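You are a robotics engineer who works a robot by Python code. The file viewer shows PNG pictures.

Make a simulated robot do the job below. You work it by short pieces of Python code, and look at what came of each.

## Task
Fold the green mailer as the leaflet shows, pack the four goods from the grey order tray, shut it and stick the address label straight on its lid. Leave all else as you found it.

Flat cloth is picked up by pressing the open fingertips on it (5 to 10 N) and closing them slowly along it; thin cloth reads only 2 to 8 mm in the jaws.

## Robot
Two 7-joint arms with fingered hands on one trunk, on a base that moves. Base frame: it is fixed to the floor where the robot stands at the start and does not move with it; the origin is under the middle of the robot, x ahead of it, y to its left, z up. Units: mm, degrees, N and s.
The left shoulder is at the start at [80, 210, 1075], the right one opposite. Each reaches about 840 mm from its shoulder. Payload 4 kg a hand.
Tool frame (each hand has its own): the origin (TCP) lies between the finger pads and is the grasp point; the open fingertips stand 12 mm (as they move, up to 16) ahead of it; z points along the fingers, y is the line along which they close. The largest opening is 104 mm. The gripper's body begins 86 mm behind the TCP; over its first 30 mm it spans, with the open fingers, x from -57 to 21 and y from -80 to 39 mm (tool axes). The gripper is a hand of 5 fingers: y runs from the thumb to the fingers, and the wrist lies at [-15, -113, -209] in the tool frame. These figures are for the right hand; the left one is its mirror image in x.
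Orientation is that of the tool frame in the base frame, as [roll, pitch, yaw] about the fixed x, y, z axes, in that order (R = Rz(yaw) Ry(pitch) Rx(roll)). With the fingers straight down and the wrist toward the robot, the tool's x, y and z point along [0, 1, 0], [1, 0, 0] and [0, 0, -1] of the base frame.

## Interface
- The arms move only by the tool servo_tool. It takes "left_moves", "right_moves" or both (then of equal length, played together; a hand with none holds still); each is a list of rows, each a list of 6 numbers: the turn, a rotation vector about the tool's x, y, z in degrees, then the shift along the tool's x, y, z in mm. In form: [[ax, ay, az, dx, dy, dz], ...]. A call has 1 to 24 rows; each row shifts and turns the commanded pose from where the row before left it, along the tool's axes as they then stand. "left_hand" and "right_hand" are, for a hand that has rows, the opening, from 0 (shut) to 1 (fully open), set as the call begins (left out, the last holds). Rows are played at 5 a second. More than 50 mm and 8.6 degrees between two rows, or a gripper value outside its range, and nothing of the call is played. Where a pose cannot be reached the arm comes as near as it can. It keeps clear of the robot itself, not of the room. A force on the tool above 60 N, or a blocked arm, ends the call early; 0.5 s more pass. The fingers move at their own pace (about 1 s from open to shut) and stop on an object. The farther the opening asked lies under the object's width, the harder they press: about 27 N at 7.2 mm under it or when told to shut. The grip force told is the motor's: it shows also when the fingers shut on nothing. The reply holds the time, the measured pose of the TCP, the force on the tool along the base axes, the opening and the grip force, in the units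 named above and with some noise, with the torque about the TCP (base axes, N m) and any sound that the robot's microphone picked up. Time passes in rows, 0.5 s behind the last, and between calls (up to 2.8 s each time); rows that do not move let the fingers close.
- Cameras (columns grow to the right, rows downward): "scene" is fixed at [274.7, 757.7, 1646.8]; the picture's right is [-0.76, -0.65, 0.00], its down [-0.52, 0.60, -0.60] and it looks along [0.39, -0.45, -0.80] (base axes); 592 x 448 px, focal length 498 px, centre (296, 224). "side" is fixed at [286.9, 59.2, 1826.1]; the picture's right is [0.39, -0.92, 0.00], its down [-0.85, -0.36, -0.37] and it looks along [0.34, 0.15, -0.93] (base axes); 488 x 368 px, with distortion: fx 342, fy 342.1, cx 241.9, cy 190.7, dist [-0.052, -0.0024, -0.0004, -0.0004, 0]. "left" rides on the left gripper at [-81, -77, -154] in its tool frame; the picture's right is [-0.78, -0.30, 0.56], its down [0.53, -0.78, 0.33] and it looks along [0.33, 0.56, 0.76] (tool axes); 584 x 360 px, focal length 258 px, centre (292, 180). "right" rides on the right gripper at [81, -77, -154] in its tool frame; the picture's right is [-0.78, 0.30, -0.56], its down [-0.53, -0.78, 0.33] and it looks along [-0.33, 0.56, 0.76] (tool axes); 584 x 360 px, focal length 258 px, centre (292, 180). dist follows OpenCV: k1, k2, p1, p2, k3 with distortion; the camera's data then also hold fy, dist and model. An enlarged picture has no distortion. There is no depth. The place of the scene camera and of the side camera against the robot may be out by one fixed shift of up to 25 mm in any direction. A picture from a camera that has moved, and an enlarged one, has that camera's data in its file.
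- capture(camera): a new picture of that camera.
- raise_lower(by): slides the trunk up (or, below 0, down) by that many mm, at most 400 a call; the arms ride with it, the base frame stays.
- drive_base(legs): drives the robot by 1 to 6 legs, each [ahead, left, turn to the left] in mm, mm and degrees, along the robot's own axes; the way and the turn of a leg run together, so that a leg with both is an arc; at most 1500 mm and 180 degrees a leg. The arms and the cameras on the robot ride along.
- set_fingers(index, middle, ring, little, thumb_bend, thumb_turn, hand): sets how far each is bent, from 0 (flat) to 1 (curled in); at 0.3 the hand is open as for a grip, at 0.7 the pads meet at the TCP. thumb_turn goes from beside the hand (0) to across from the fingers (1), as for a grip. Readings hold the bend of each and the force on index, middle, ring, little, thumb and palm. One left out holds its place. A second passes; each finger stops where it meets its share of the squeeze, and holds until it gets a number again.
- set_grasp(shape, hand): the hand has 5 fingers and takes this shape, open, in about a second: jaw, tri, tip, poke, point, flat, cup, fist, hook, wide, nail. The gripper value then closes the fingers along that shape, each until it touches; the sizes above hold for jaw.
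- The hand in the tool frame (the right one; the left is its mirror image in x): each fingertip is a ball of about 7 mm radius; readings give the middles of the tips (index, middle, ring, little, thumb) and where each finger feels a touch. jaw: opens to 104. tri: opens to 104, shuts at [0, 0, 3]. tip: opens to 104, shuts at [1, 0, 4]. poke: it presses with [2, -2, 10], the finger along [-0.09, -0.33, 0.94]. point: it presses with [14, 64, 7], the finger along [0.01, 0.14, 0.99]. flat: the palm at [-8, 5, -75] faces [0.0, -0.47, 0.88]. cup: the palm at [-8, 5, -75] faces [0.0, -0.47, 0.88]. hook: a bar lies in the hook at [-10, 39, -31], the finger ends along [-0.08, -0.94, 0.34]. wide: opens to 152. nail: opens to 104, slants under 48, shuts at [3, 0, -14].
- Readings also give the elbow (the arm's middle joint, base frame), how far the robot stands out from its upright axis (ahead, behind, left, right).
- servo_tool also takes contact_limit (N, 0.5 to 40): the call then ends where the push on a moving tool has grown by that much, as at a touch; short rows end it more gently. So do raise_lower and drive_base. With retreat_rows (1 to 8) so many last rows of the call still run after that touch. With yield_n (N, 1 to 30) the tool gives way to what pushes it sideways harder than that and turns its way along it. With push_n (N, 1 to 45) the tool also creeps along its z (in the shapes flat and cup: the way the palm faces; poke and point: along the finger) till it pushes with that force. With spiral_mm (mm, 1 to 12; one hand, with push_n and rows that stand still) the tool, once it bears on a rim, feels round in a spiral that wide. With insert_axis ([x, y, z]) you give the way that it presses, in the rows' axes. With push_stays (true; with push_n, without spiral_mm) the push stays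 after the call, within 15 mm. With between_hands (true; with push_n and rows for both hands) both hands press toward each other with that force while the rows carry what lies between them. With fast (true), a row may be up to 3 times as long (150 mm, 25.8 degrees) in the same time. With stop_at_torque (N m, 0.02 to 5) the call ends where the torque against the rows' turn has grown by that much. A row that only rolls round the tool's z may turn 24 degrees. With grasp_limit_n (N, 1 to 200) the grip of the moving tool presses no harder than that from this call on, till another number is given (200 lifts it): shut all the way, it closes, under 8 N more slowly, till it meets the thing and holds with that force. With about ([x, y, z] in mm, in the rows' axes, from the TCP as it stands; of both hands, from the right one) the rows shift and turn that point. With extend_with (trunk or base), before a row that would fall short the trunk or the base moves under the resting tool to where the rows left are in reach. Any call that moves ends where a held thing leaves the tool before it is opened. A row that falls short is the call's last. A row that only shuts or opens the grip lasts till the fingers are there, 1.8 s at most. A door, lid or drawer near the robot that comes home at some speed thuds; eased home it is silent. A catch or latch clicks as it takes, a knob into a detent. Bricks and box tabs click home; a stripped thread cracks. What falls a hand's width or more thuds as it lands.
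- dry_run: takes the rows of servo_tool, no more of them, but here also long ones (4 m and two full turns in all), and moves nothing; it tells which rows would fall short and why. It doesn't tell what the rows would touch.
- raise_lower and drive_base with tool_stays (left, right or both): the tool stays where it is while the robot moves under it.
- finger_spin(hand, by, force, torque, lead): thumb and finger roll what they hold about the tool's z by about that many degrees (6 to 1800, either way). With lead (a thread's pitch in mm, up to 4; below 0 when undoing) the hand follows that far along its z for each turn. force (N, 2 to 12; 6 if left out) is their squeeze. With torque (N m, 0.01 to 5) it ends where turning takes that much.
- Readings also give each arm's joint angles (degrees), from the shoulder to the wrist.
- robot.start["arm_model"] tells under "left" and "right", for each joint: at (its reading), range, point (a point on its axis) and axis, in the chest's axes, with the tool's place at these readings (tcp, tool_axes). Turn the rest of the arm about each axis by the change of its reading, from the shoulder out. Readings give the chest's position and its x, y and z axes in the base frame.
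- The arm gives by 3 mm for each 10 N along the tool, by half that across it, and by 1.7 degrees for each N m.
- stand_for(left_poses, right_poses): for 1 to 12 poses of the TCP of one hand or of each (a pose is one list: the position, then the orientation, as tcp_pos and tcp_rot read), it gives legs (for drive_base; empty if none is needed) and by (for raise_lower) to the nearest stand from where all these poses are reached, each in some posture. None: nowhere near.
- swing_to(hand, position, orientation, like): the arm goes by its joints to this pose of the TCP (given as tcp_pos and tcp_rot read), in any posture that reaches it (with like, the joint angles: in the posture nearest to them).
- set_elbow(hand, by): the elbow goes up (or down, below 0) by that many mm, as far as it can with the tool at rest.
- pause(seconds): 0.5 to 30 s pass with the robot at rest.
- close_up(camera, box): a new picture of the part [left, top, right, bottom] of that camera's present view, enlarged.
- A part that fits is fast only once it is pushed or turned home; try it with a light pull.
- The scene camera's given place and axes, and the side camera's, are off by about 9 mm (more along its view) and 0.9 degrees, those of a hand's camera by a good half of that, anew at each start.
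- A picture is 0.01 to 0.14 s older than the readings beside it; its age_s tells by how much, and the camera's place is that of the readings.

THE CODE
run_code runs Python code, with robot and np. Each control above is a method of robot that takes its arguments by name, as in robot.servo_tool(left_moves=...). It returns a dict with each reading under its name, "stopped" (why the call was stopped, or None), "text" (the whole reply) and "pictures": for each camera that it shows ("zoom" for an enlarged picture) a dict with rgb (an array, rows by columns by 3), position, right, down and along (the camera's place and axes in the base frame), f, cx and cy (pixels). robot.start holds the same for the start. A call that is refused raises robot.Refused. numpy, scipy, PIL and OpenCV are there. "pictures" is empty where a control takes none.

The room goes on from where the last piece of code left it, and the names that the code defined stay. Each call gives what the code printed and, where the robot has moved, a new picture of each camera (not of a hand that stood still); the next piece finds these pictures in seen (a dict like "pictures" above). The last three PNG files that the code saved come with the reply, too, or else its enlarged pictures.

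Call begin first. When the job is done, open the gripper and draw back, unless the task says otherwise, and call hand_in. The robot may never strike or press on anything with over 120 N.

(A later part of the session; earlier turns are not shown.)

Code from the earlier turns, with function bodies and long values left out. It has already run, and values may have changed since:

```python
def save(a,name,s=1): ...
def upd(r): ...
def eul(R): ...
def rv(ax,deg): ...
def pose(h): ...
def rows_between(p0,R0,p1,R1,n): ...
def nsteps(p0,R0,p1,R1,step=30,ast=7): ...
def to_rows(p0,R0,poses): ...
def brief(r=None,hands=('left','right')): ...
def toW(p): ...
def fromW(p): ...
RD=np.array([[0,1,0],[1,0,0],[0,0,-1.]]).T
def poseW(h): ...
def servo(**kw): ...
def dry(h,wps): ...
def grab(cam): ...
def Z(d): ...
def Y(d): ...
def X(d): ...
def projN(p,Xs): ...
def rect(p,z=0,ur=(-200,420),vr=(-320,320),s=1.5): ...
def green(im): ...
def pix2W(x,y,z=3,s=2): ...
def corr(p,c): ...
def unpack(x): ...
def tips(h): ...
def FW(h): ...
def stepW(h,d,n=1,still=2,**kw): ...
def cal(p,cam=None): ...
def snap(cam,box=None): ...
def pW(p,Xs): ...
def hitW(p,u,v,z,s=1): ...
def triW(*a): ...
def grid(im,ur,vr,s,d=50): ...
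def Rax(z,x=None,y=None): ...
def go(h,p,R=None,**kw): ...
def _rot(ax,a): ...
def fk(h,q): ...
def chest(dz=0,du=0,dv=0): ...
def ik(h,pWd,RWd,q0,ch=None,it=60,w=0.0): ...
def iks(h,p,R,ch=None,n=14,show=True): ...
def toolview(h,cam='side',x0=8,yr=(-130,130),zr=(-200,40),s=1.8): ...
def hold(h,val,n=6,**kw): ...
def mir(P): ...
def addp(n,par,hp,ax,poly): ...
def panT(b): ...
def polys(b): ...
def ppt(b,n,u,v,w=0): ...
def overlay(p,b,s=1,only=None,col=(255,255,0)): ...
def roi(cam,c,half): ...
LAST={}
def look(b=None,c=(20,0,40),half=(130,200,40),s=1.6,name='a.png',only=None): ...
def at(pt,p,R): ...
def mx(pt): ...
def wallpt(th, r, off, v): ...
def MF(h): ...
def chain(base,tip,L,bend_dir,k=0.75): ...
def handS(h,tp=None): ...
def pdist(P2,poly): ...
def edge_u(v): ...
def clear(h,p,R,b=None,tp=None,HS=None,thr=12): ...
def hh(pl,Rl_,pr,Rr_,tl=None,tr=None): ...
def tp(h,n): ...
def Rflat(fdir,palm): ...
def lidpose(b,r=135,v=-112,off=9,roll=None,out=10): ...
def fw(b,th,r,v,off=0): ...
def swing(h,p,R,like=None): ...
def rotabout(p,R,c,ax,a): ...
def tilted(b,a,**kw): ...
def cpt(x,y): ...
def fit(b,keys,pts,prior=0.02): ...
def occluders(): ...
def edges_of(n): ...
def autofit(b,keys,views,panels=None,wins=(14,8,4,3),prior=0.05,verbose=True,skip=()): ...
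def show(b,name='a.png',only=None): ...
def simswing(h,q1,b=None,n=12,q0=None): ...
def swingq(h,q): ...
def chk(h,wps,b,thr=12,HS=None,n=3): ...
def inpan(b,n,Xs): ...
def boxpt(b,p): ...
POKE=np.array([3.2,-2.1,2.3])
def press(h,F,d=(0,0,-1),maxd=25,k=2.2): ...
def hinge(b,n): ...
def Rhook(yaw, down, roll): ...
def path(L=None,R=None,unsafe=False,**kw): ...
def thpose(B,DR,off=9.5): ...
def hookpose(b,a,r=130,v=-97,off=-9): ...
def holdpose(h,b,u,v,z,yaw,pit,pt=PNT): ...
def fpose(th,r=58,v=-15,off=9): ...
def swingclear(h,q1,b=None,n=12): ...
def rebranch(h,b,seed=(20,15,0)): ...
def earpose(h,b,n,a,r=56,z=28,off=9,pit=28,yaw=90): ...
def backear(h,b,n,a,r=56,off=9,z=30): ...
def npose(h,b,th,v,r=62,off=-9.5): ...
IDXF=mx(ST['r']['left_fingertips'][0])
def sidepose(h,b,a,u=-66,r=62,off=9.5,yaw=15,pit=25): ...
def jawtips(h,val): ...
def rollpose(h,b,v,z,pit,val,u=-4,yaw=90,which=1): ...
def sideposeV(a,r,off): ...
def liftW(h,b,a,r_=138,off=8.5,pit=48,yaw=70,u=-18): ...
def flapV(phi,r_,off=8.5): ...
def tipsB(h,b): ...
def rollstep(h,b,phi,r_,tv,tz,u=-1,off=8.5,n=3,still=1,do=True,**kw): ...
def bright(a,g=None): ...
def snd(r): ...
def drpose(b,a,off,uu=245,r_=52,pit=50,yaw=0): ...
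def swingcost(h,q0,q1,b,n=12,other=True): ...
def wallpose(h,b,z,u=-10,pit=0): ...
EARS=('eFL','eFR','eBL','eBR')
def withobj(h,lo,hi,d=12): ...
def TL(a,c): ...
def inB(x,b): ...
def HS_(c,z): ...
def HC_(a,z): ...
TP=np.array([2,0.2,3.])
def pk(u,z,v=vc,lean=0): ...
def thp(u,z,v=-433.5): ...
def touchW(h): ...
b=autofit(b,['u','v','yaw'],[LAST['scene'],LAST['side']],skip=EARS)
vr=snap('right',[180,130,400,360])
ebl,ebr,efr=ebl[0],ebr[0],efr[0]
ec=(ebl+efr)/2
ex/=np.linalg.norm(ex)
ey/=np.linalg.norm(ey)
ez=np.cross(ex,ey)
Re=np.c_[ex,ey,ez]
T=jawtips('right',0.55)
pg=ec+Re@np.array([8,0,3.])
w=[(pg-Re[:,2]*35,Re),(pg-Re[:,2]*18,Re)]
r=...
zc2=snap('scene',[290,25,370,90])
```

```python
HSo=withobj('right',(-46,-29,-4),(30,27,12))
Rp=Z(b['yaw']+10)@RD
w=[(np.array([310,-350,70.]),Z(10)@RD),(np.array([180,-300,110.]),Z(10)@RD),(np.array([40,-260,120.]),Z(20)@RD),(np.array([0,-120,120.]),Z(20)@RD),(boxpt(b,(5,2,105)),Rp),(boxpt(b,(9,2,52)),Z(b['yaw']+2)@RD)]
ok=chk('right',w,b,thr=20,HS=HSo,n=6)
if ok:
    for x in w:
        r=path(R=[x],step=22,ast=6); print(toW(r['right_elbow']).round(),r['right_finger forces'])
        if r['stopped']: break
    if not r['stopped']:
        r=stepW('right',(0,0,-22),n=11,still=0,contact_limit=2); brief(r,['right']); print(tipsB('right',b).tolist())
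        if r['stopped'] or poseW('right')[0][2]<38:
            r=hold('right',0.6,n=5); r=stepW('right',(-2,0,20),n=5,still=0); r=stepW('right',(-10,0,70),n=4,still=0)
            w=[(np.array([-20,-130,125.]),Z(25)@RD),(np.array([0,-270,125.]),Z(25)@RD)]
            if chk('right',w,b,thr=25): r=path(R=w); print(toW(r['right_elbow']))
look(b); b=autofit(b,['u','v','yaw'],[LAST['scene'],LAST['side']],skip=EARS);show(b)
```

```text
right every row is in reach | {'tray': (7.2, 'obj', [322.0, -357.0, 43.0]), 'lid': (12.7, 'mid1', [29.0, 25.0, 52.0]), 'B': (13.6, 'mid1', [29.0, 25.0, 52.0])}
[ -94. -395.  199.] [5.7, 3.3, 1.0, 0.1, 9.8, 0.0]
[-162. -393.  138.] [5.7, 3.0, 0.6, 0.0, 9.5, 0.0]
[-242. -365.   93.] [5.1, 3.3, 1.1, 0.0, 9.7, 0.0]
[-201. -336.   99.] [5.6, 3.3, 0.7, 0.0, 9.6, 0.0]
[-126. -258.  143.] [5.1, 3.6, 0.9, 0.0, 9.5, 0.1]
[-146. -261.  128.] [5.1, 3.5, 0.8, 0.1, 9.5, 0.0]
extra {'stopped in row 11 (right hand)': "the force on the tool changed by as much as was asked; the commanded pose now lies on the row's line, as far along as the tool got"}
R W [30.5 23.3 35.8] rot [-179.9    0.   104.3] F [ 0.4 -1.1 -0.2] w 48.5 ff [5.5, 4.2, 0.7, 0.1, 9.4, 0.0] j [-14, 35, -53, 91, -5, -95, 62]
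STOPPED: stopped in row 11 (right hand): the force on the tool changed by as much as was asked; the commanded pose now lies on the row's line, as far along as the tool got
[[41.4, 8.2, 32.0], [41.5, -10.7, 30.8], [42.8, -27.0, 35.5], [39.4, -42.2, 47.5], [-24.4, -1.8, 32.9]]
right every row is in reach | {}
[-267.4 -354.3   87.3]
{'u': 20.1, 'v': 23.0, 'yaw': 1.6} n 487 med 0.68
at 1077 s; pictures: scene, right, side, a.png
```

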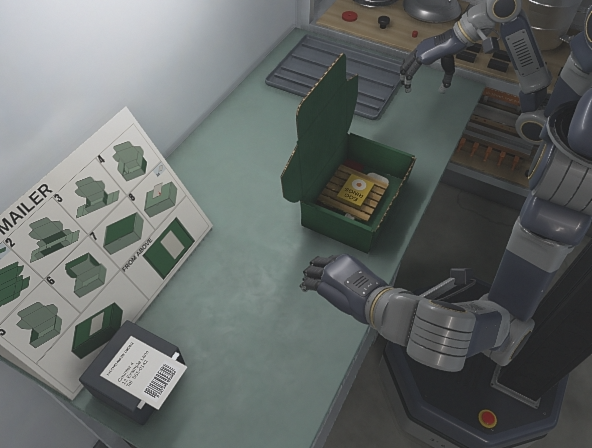

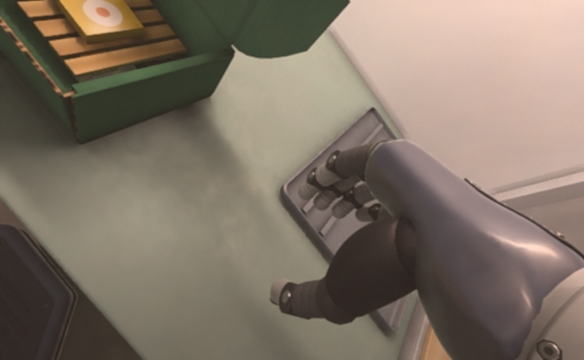

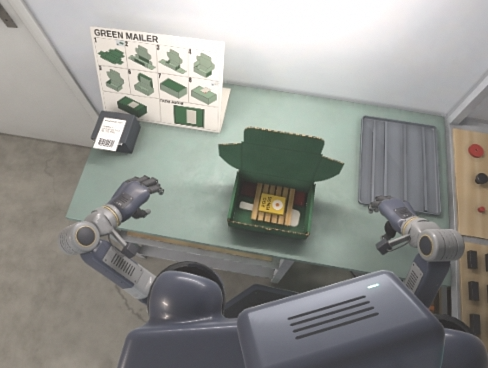

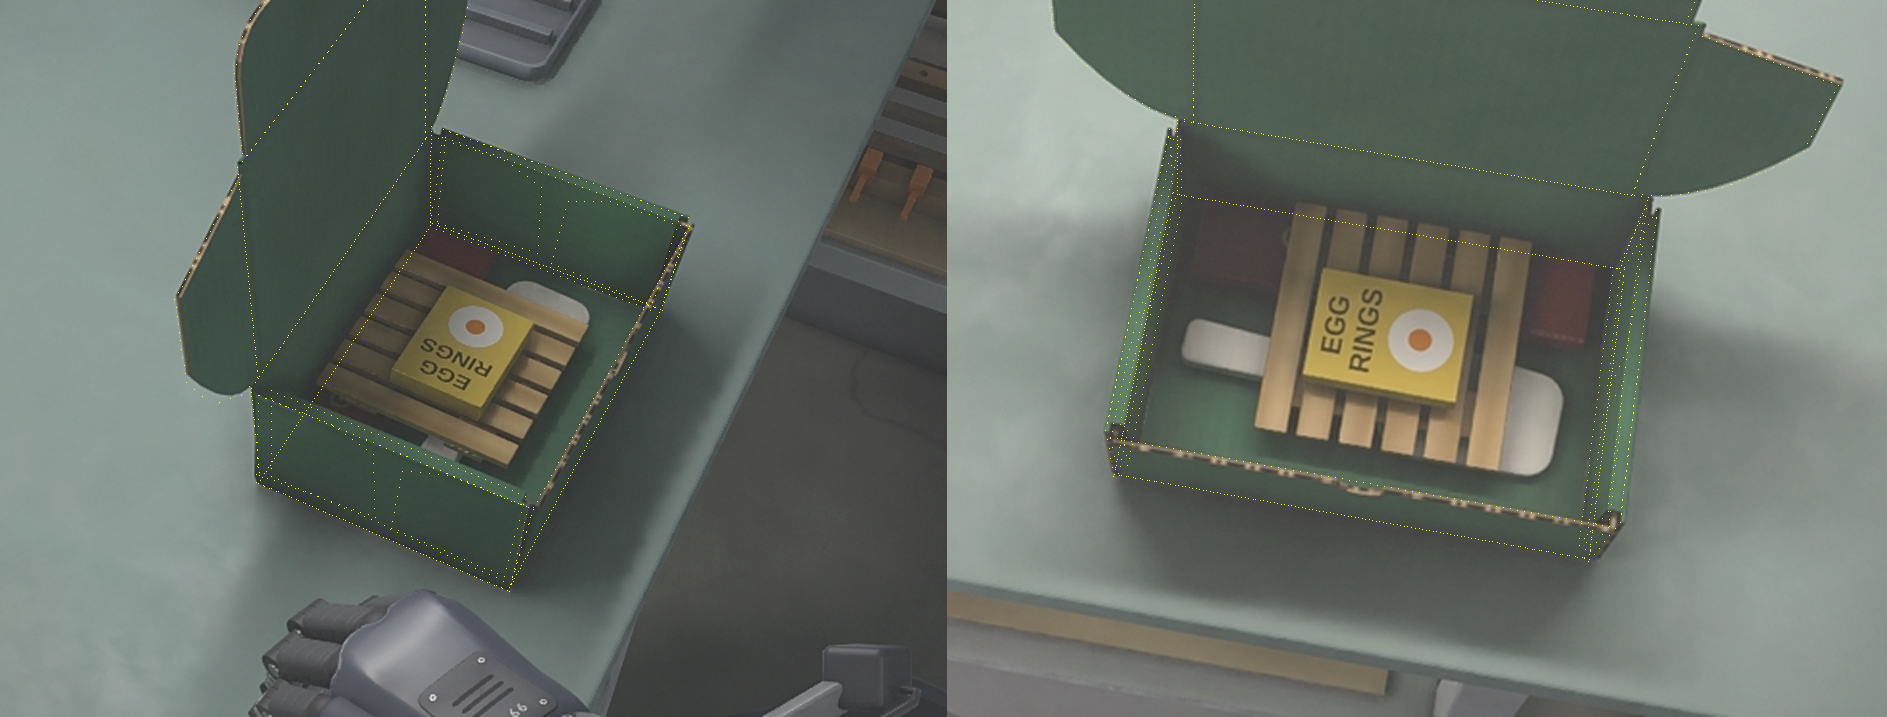

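```python
zl=snap('side',[140,45,230,135]); save(zl['rgb'],'a.png',2.6)
zl2=snap('scene',[30,130,220,370]); save(bright(zl2['rgb'],1.3),'b.png',2)
def dfl(h,b,a,s=75,r_=58,off=8.5,yaw=55,pit=40,pt=None):
    sg=1 if h=='left' else -1; n='DL' if sg>0 else 'DR'; pt=IDXF if pt is None else pt
    P=ppt(dict(b,**{n:a}),n,152+s,sg*(107+r_),-off); return at(mx(pt) if sg>0 else pt,P,Z(b['yaw']-sg*yaw)@Y(-pit)@RD)
def tkp(b,T,r_=60,off=8.5,v=0,yaw=20,pit=15,pt=TP):
    return at(pt,ppt(dict(b,T=T),'T',300+r_,v,-off),Z(b['yaw']+yaw)@Y(-pit)@RD)
def sup(b,s=135,v=0,yaw=-25,pit=50,off=8.5):
    return at(mx(IDXF),ppt(b,'lid',152+s,v,off),Z(b['yaw']+yaw)@Y(-pit)@RD)
TG={'hold':('right',holdpose('right',b,26,0,39,35,0,POKE)),'d0':('right',dfl('right',b,0)),'d0y70':('right',dfl('right',b,0,yaw=70)),'d95':('right',dfl('right',b,95)),'t0':('right',tkp(b,0)),'t100':('right',tkp(b,100)),'sup':('left',sup(b)),
'blk':('left',holdpose('left',b,92,0,60,-70,15,POKE)),'tin':('right',at(IDXF,boxpt(b,(-88,0,105)),Z(25)@Y(-35)@RD))}
for cu,cz in ((-400,450),(-430,450),(-460,450),(-430,520),(-460,520),(-430,400)):
    ch=(np.array([cu,23,cz],float),chest()[1]); out=[]
    for k,(h,(p,R)) in TG.items():
        s=iks(h,p,R,ch=ch,n=8,show=False); out.append(f"{k}:{round(s[0][1]) if s else '-'}")
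    print(cu,cz,' '.join(out))
```

```text
-400 450 hold:48 d0:35 d0y70:26 d95:32 t0:35 t100:28 sup:44 blk:60 tin:23
-430 450 hold:50 d0:44 d0y70:34 d95:33 t0:39 t100:34 sup:48 blk:61 tin:26
-460 450 hold:62 d0:41 d0y70:25 d95:42 t0:40 t100:35 sup:52 blk:57 tin:30
-430 520 hold:63 d0:45 d0y70:12 d95:37 t0:48 t100:38 sup:56 blk:54 tin:30
-460 520 hold:65 d0:36 d0y70:- d95:41 t0:44 t100:44 sup:60 blk:44 tin:35
-430 400 hold:52 d0:36 d0y70:27 d95:32 t0:37 t100:32 sup:39 blk:55 tin:19
at 1077 s; pictures: a.png, b.png
```

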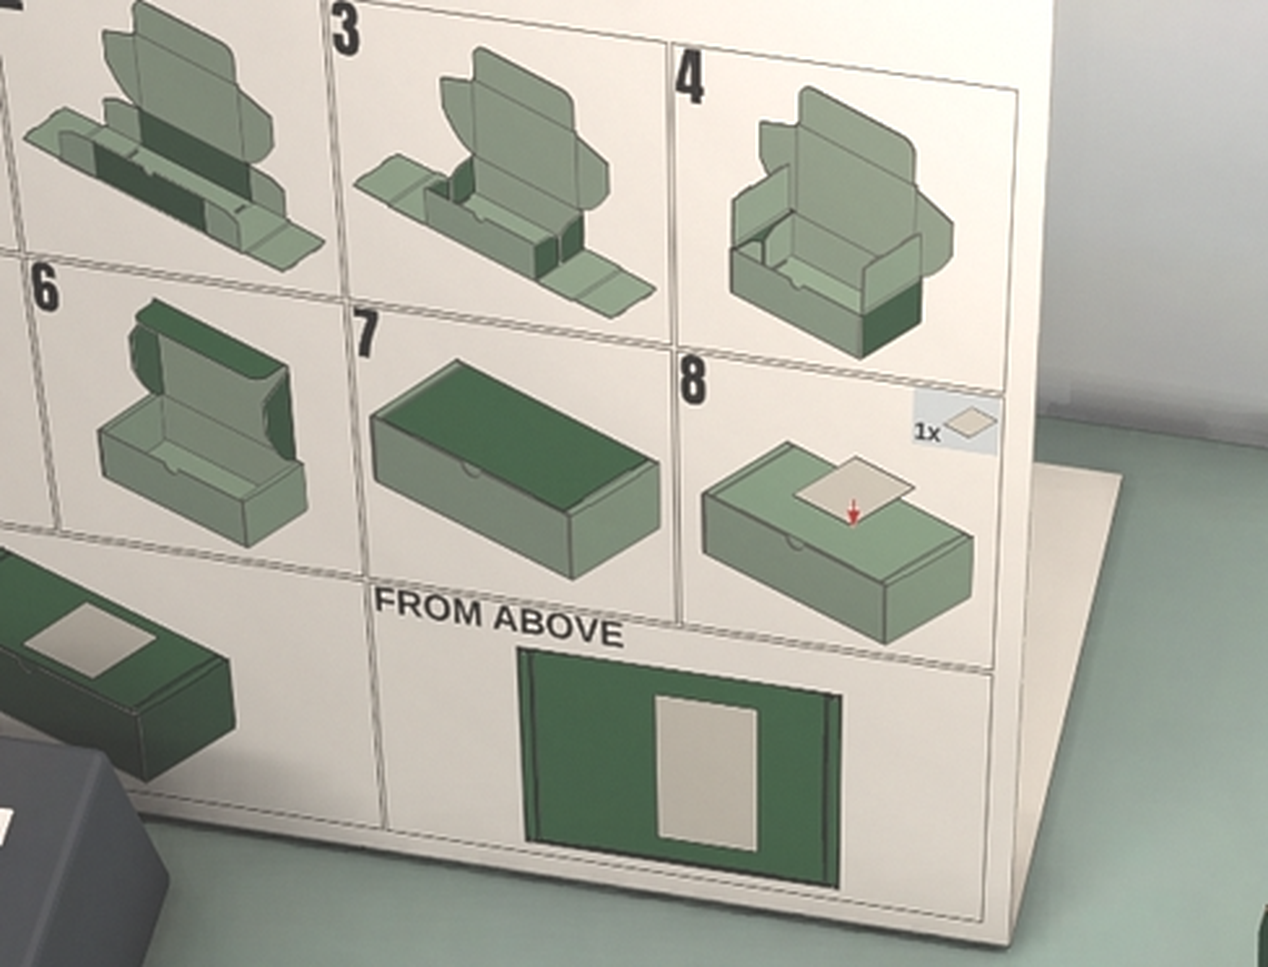

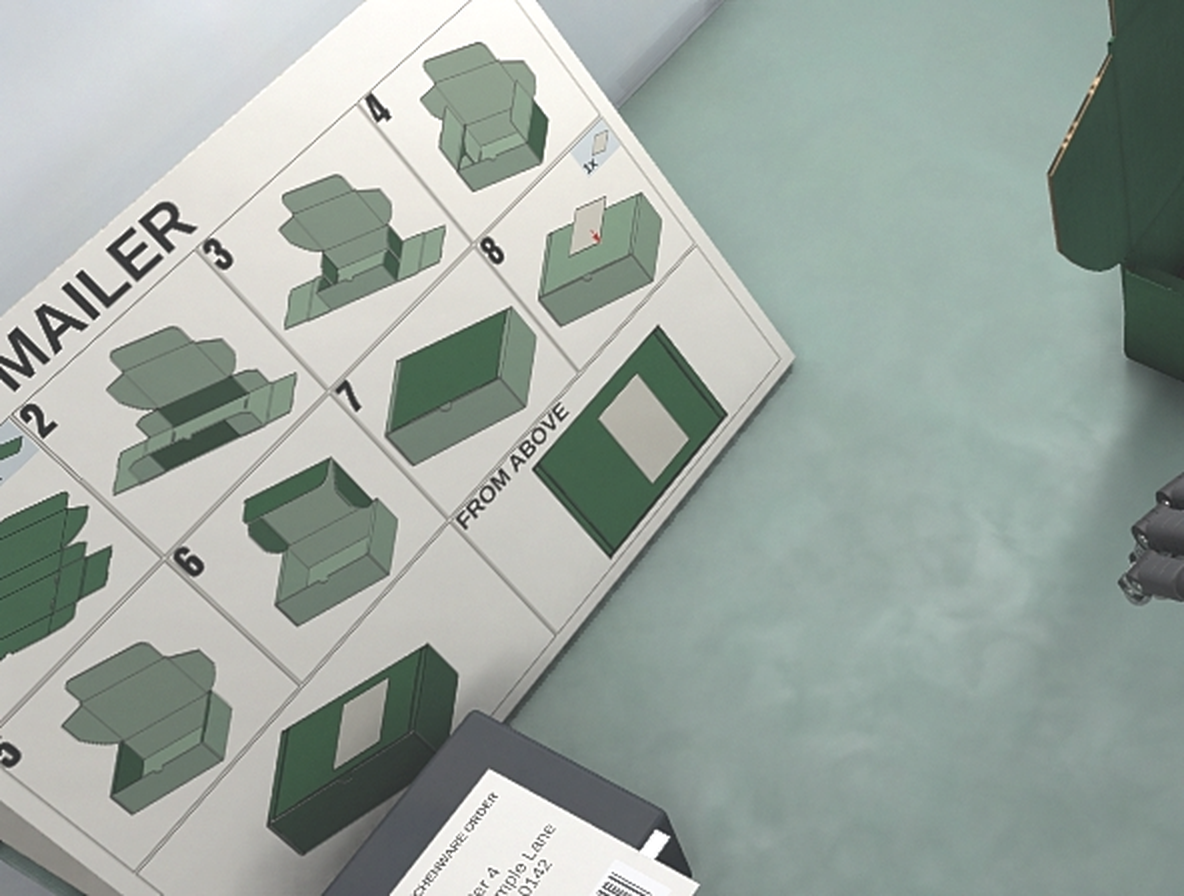

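```python
p,R=poseW('right'); r=path(R=[(p+[-20,-50,0],R)])
r=upd(robot.raise_lower(by=86)); r=upd(robot.drive_base(legs=[[-43,102,0]])); print(r['stopped'],chest()[0],r['robot x, y, heading']); brief(r,['left','right'])
r=upd(robot.set_grasp(shape='poke',hand='left'))
def straight(h):
    r=upd(robot.set_grasp(shape='flat',hand=h))
    for i in range(3): r=upd(robot.set_fingers(middle=1,ring=1,little=1,hand=h))
    print(h,r[h+'_fingertips']); return r
r=straight('right')
for yw,u in ((35,26),(40,26),(45,26),(45,22)):
    print(yw,u,clear('left',*holdpose('left',b,u,-5,38,-yw,0,POKE),b,thr=20))
for a,yw,rr in ((0,60,58),(20,60,58),(45,55,58),(70,50,58),(95,45,55)):
    p,R=dfl('right',b,a,yaw=yw,r_=rr); print(a,clear('right',p,R,dict(b,DR=a),thr=15),hh(*holdpose('left',b,26,-5,38,-40,0,POKE),p,R))
```

```text
None [-434.6   23.4  460.1] [180.1, 31.3, 11.3]
L W [-118.7  440.1  241. ] rot [160.2   0.3  80.9] F [ 0.2  0.5 -0.6] w 45.0 ff [0.0, 0.0, 0.0, 0.1, 0.1, 0.1] j [92, 23, -20, 113, 74, -110, -49]
R W [ -62.  -217.7  211.7] rot [179.9   0.  125.3] F [-0.4 -0.9  0.3] w 62.4 ff [0.0, 0.0, 0.1, 0.1, 0.0, 0.1] j [56, 17, -33, 130, 38, -110, -22]
right [[11.6, 95.7, -23.1], [-10.3, 29.9, 7.7], [-28.8, 22.8, 1.6], [-54.0, 10.3, -13.7], [41.3, 55.6, -47.1]]
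35 26 {'B': (8.2, 'rng1'), 'lid': (3.9, 'lit1')}
40 26 {'B': (7.6, 'rng1'), 'lid': (1.7, 'lit1')}
45 26 {'B': (7.3, 'rng1'), 'lid': (-0.2, 'lit1')}
45 22 {'B': (10.7, 'lit1'), 'lid': (3.8, 'lit1')}
0 {'DR': (-6.7, 'idx3')} (np.float64(126.6), 'idx1', 'idx3')
20 {'DR': (-2.8, 'idx3')} (np.float64(120.6), 'idx1', 'idx3')
45 {'DR': (-0.9, 'idx3')} (np.float64(107.8), 'idx1', 'idx3')
70 {'DR': (-0.7, 'idx3')} (np.float64(89.2), 'palm', 'idx3')
95 {'DR': (-0.4, 'idx3')} (np.float64(66.6), 'palm', 'idx3')
at 1088 s; pictures: scene, right, left, side
```

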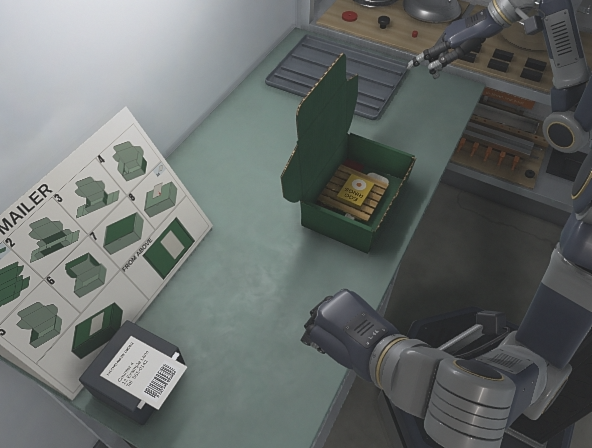

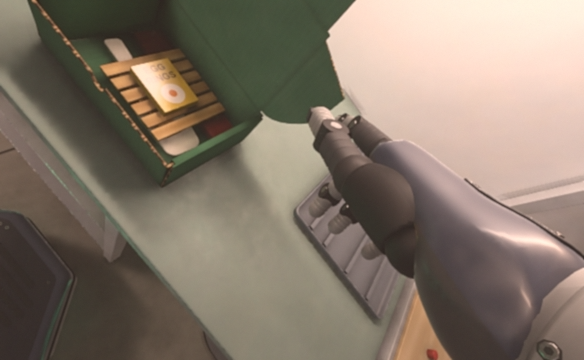

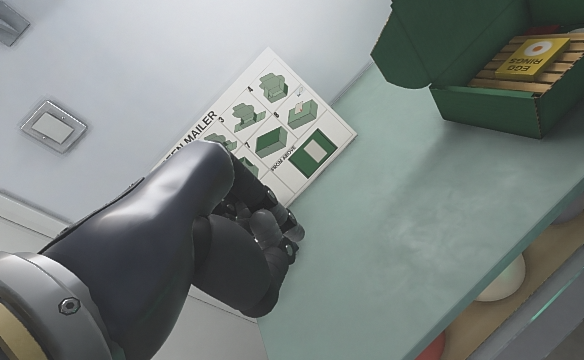

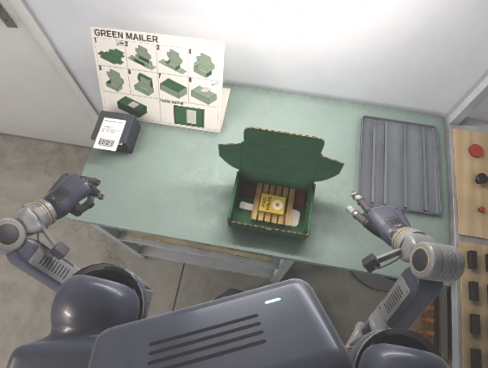

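```python
def straight(h):
    r=upd(robot.set_grasp(shape='point',hand=h)); r=upd(robot.pause(seconds=0.5))
    for i in range(2): r=upd(robot.set_fingers(index=0,hand=h))
    print(h,r[h+'_fingertips'],r[h+'_bend']); return r
r=straight('right')
w=[(np.array([-80,250,170.]),Z(-35)@RD),holdpose('left',b,5,-5,130,-40,0,POKE),holdpose('left',b,18,-5,60,-40,0,POKE),holdpose('left',b,24,-5,47,-40,0,POKE)]
if chk('left',w,b,thr=20):
    r=path(L=w); brief(r,['left']); print(toW(r['left_elbow']))
    r=stepW('left',(0,0,-12),n=6,still=0,contact_limit=2); print(tipsB('left',b)[0]); press('left',13)
    look(b); print(tipsB('left',b)[0])
```

```text
right [[10.2, 81.4, -9.0], [-10.0, -7.3, -57.6], [-25.0, -9.7, -63.2], [-37.2, -10.0, -67.3], [17.8, 31.7, -26.6]] [0.13, 1.0, 1.0, 1.0, 0.99, 0.87]
left every row is in reach | {'lid': (4.5, 'lit1', [48.0, 20.0, 49.0]), 'B': (11.5, 'rng1', [48.0, 20.0, 49.0])}
L W [46.8 18.5 48.9] rot [-179.7    0.    62.5] F [-0.5  0.6  0.5] w 0.0 ff [0.1, 0.1, 0.0, 0.1, 0.0, 0.0] j [22, 25, -60, 89, 21, -64, 2]
[-256.9  290.3  184.6]
extra {'stopped in row 4 (left hand)': "the force on the tool changed by as much as was asked; the commanded pose now lies on the row's line, as far along as the tool got"}
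[25.3 -5.6 43.6]
press left moved 7.8 F [-2.9  0.8 13.4] ff [13.6, 0.1, 0.1, 0.1, 0.1, 0.0]
[25.  -4.6 41.8]
at 1101 s; pictures: scene, left, side, a.png
```

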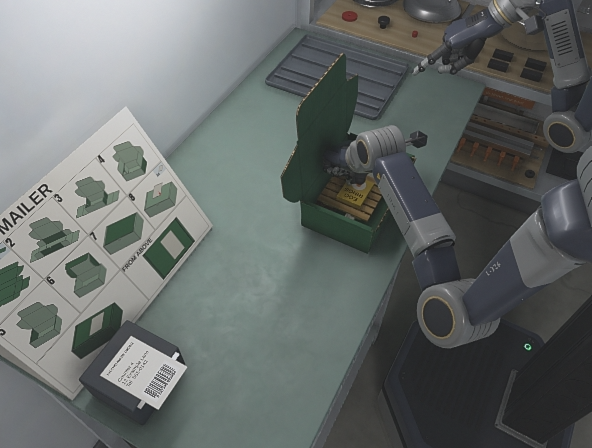

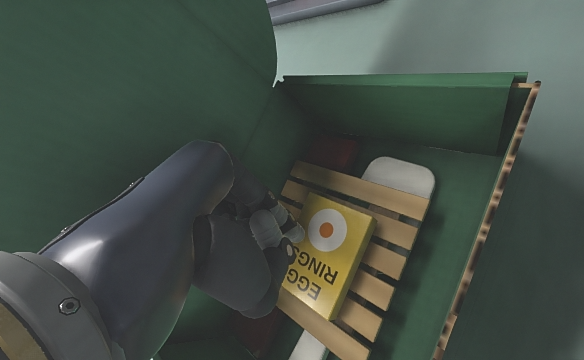

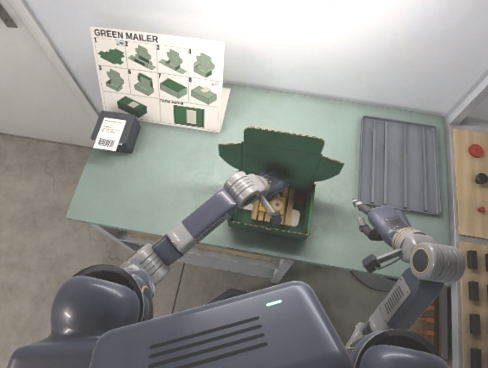

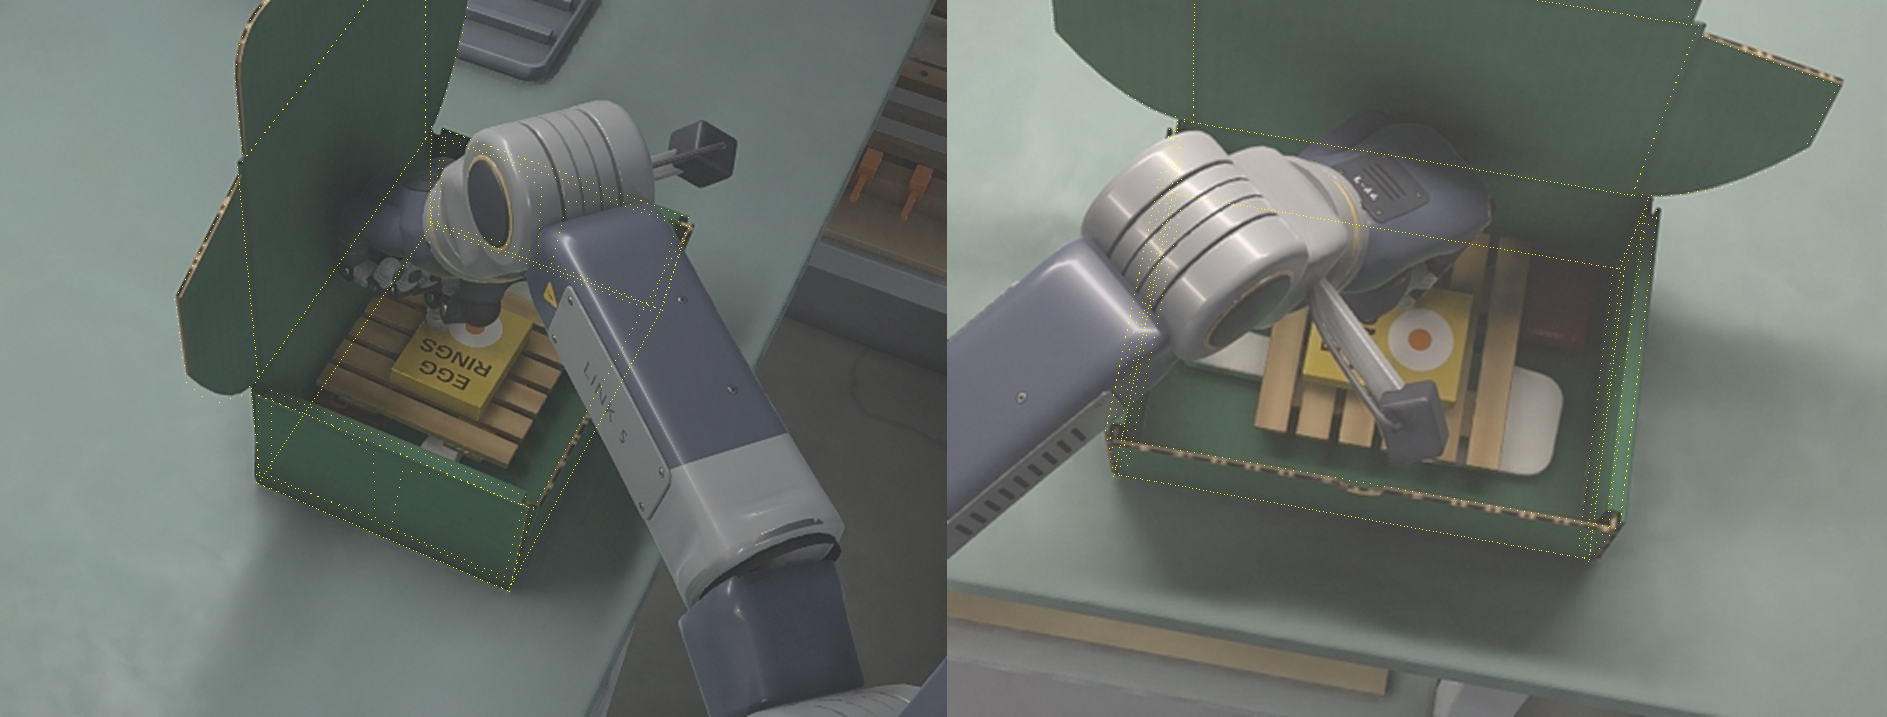

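```python
r=servo(right_moves=[[0]*6],grasp_limit_n=200)
for i in range(2): r=upd(robot.set_fingers(index=0,hand='right'))
IR=np.array(r['right_fingertips'][0]); print(r['right_fingertips'],r['right_bend'])
pre=[dfl('right',b,0,s=80,r_=110,off=-20,yaw=55,pt=IR),dfl('right',b,0,s=75,r_=95,off=16,yaw=62,pt=IR),dfl('right',b,0,s=75,r_=58,off=17,yaw=62,pt=IR)]
arc=[dfl('right',b,a,s=75,r_=rr,off=of,yaw=yw,pt=IR) for a,rr,of,yw in ((12,57,13,62),(25,57,11,60),(38,57,9.5,58),(50,57,8.5,55))]
if chk('right',pre,b,thr=20):
    print(dry('right',pre+arc)[:100])
    r=path(R=pre[:2]); r=path(R=pre[2:],step=10); brief(r,['right']); print(toW(r['right_elbow']))
    r=path(R=arc,step=6,ast=3); brief(r,['right','left'])
    look(b,c=(70,-30,130),half=(100,170,110)); b2=autofit(dict(b,DR=48,lid=3),['u','v','yaw','lid','DR'],[LAST['scene'],LAST['side']],skip=EARS); show(b2)
```

```text
[[11.5, 98.3, -25.8], [-10.0, -7.3, -57.6], [-25.0, -9.7, -63.2], [-37.2, -10.0, -67.3], [17.8, 31.7, -26.6]] [0.0, 1.0, 1.0, 1.0, 0.99, 0.87]
right every row is in reach | {'DR': (0.3, 'idx2', [116.0, -197.0, 67.0])}
every row is in reach
right fingertips at the last pose, as now bent (base frame): [[708.0, -17.0, 9
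R W [ 116.4 -197.2   66.7] rot [140.   -0.1 164.3] F [-0.1 -0.1  1.4] w 52.1 ff [0.0, 0.0, 0.0, 0.0, 0.1, 0.0] j [41, 34, -27, 46, 93, -83, -102]
[-247.1 -294.5  201.2]
R W [  53.8 -180.2   72. ] rot [139.9  -0.2 157.4] F [ 0.4 -0.9 -0.2] w 52.3 ff [1.7, 0.0, 0.1, 0.1, 0.0, 0.1] j [52, 15, -26, 72, 84, -82, -93]
L W [47.3 20.1 45.1] rot [179.6   0.   62.6] F [-4.3  1.8 13.3] w 0.0 ff [14.0, 0.0, 0.1, 1.0, 0.0, 0.0] j [22, 25, -60, 88, 21, -63, 1]
{'u': 20.5, 'v': 21.9, 'yaw': 1.4, 'lid': 6.6, 'DR': 39.9} n 310 med 0.85
at 1111 s; pictures: scene, right, side, a.png
```

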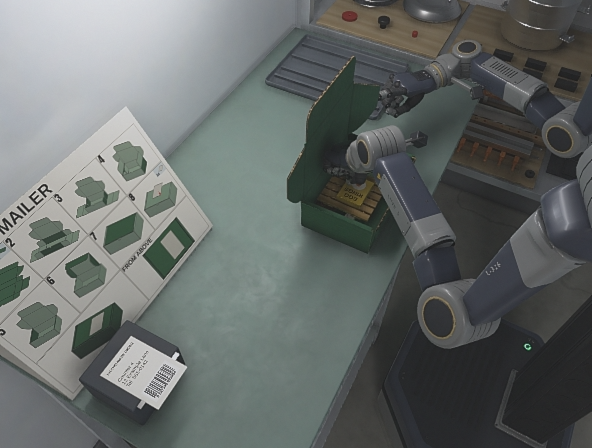

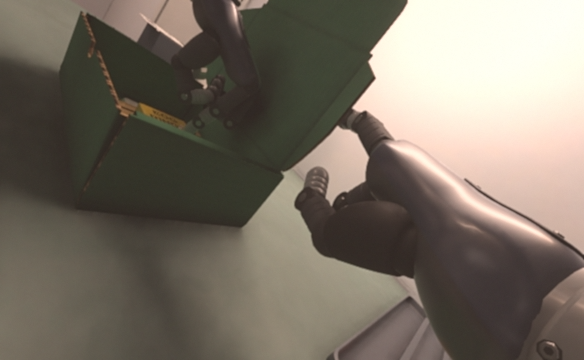

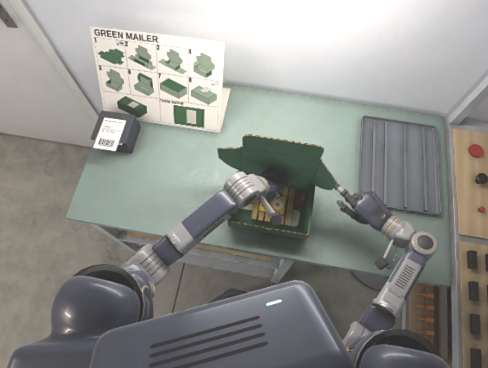

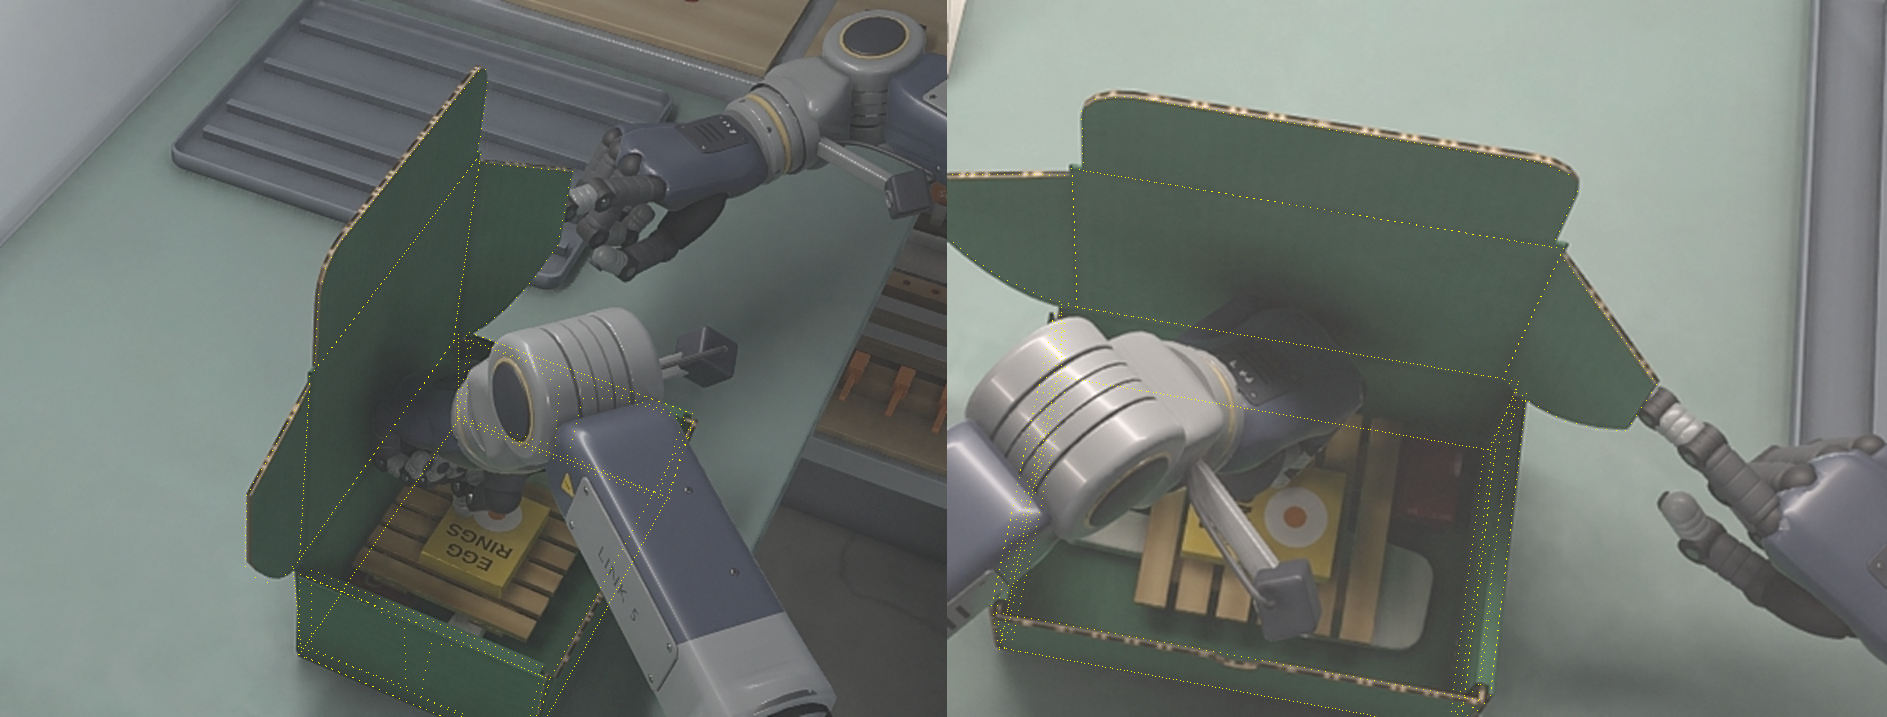

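```python
b.update(u=b2['u'],v=b2['v'],yaw=b2['yaw'],lid=5)
arc=[dfl('right',b,a,s=75,r_=rr,off=8.5,yaw=yw,pt=IR) for a,rr,yw in ((52,56,53),(62,55,52),(72,55,50),(82,54,50),(94,54,50))]
for a,x in zip((52,62,72,82,94),arc): print(clear('right',*x,dict(b,DR=a),thr=15),hh(*poseW('left'),*x))
r=path(R=arc,step=6,ast=3); brief(r,['right','left'])
look(b,c=(70,-30,130),half=(100,170,110)); b2=autofit(dict(b,DR=90,lid=3),['u','v','yaw','lid','DR'],[LAST['scene'],LAST['side'],snap('right')],skip=EARS); show(b2)
```

```text
{'DR': (3.3, 'idx3')} (np.float64(105.2), 'idx1', 'idx3')
{'DR': (3.5, 'idx3')} (np.float64(97.6), 'idx1', 'idx3')
{'DR': (3.6, 'idx3')} (np.float64(89.8), 'palm', 'idx3')
{'DR': (3.6, 'idx3')} (np.float64(80.9), 'palm', 'idx3')
{'DR': (3.5, 'idx3')} (np.float64(70.1), 'palm', 'idx3')
R W [  25.  -142.7   69.8] rot [139.9   0.  152.2] F [-0.5 -1.9  0.7] w 54.3 ff [1.8, 0.0, 0.0, 0.0, 0.0, 0.0] j [53, 2, -25, 84, 78, -78, -92]
L W [47.2 20.  45.1] rot [179.7   0.   62.6] F [-3.3  1.1 14.4] w 0.0 ff [14.1, 0.1, 0.1, 0.0, 0.1, 0.0] j [22, 25, -60, 88, 21, -63, 1]
{'u': 20.3, 'v': 21.3, 'yaw': 1.7, 'lid': 1.3, 'DR': 84.8} n 516 med 0.94
at 1114 s; pictures: scene, right, side, a.png
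```

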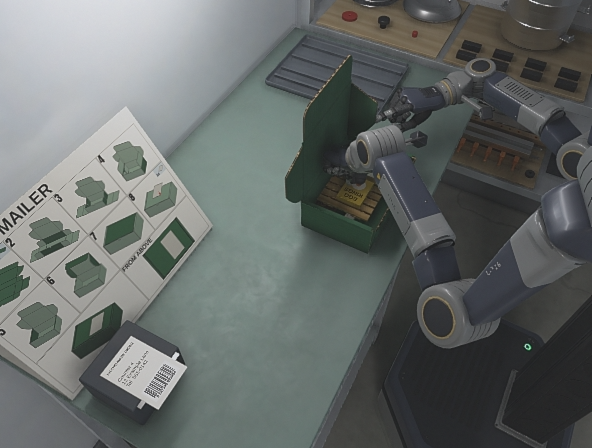

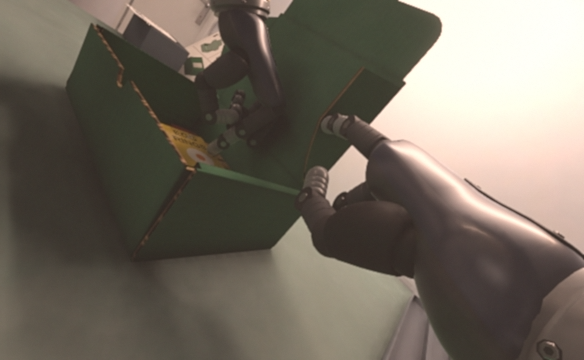

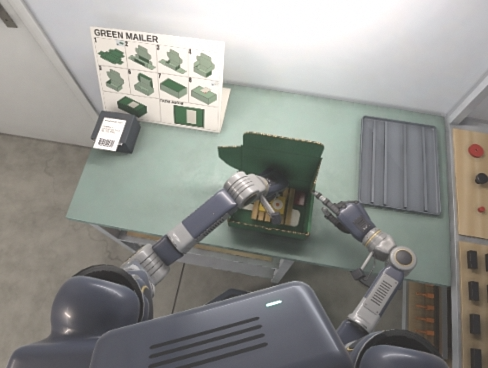

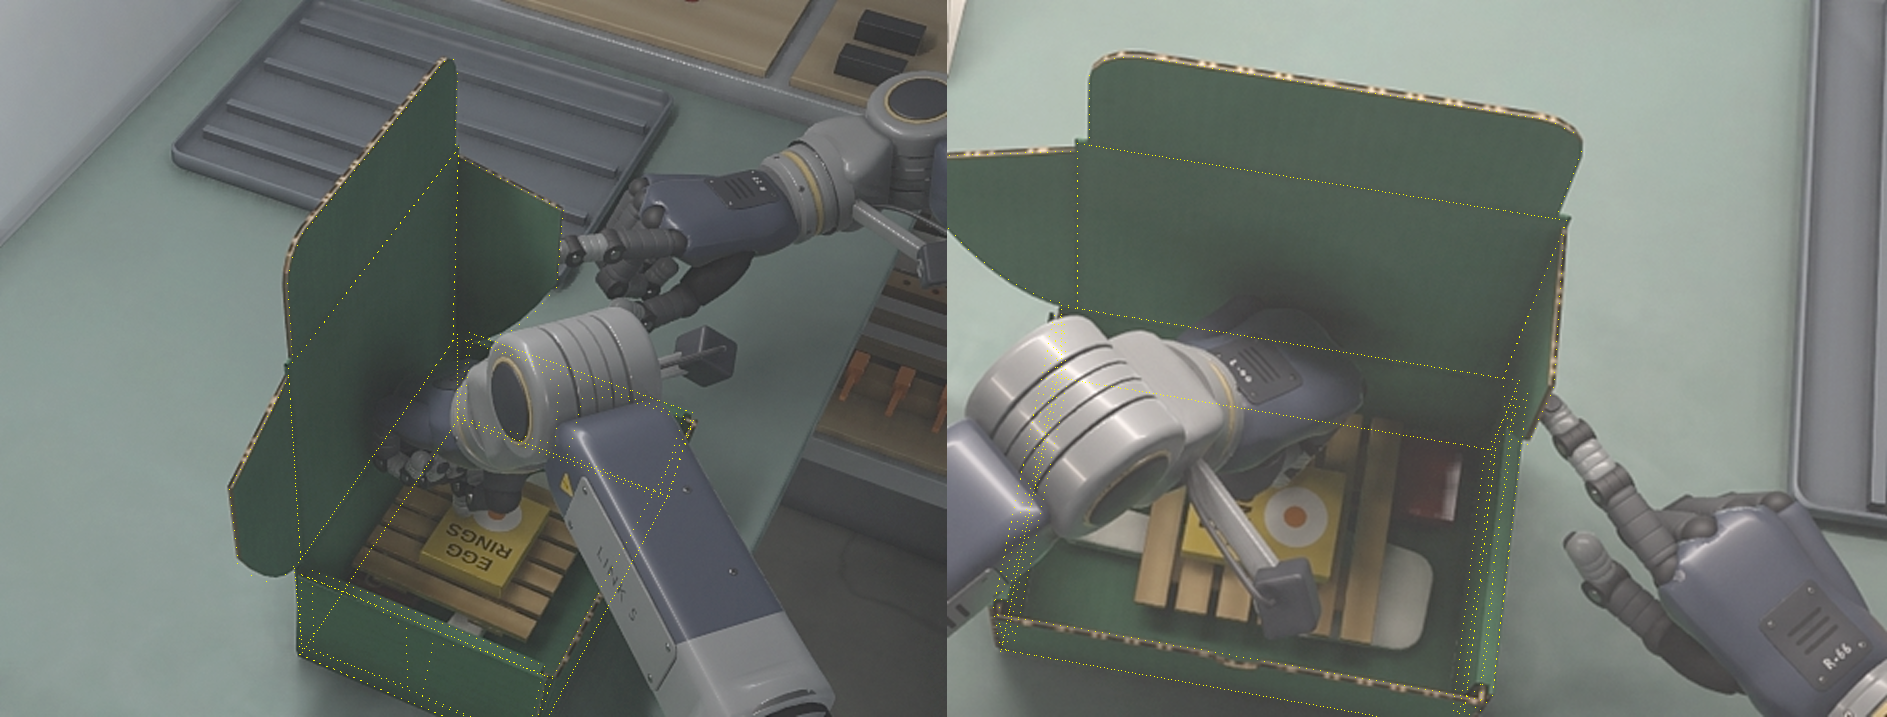

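```python
print(r['right_fingertips'][0]); b.update(u=b2['u'],v=b2['v'],yaw=b2['yaw'],lid=1.5)
r=stepW('right',(0,5,0),n=2,still=1)
r=stepW('right',(0,-40,0),n=5,still=0); p,R=poseW('right'); r=path(R=[(p+[-60,-50,60],R)])
p,R=poseW('left'); r=path(L=[(p+[-2,0,15],R)],step=5); r=path(L=[(p+[-25,5,90],R),(np.array([-80,250,170.]),R)])
r=upd(robot.set_grasp(shape='poke',hand='right')); r=servo(left_moves=[[0]*6],grasp_limit_n=200); r=straight('left')
look(b,c=(70,20,130),half=(100,190,110)); b=autofit(dict(b,DR=57),['u','v','yaw','lid','DR','DL'],[LAST['scene'],LAST['side']],skip=EARS); show(b)
```

```text
[5.7, 98.7, -28.9]
left [[-11.6, 89.0, -15.7], [9.0, -6.7, -57.1], [25.5, -8.8, -62.5], [37.0, -9.8, -66.9], [-17.1, 31.6, -26.9]] [0.05, 1.0, 1.0, 1.0, 0.99, 0.87]
{'u': 20.3, 'v': 22.6, 'yaw': 1.4, 'lid': 3.0, 'DR': 61.2, 'DL': 0.3} n 444 med 0.75
at 1129 s; pictures: scene, right, left, side, a.png
```

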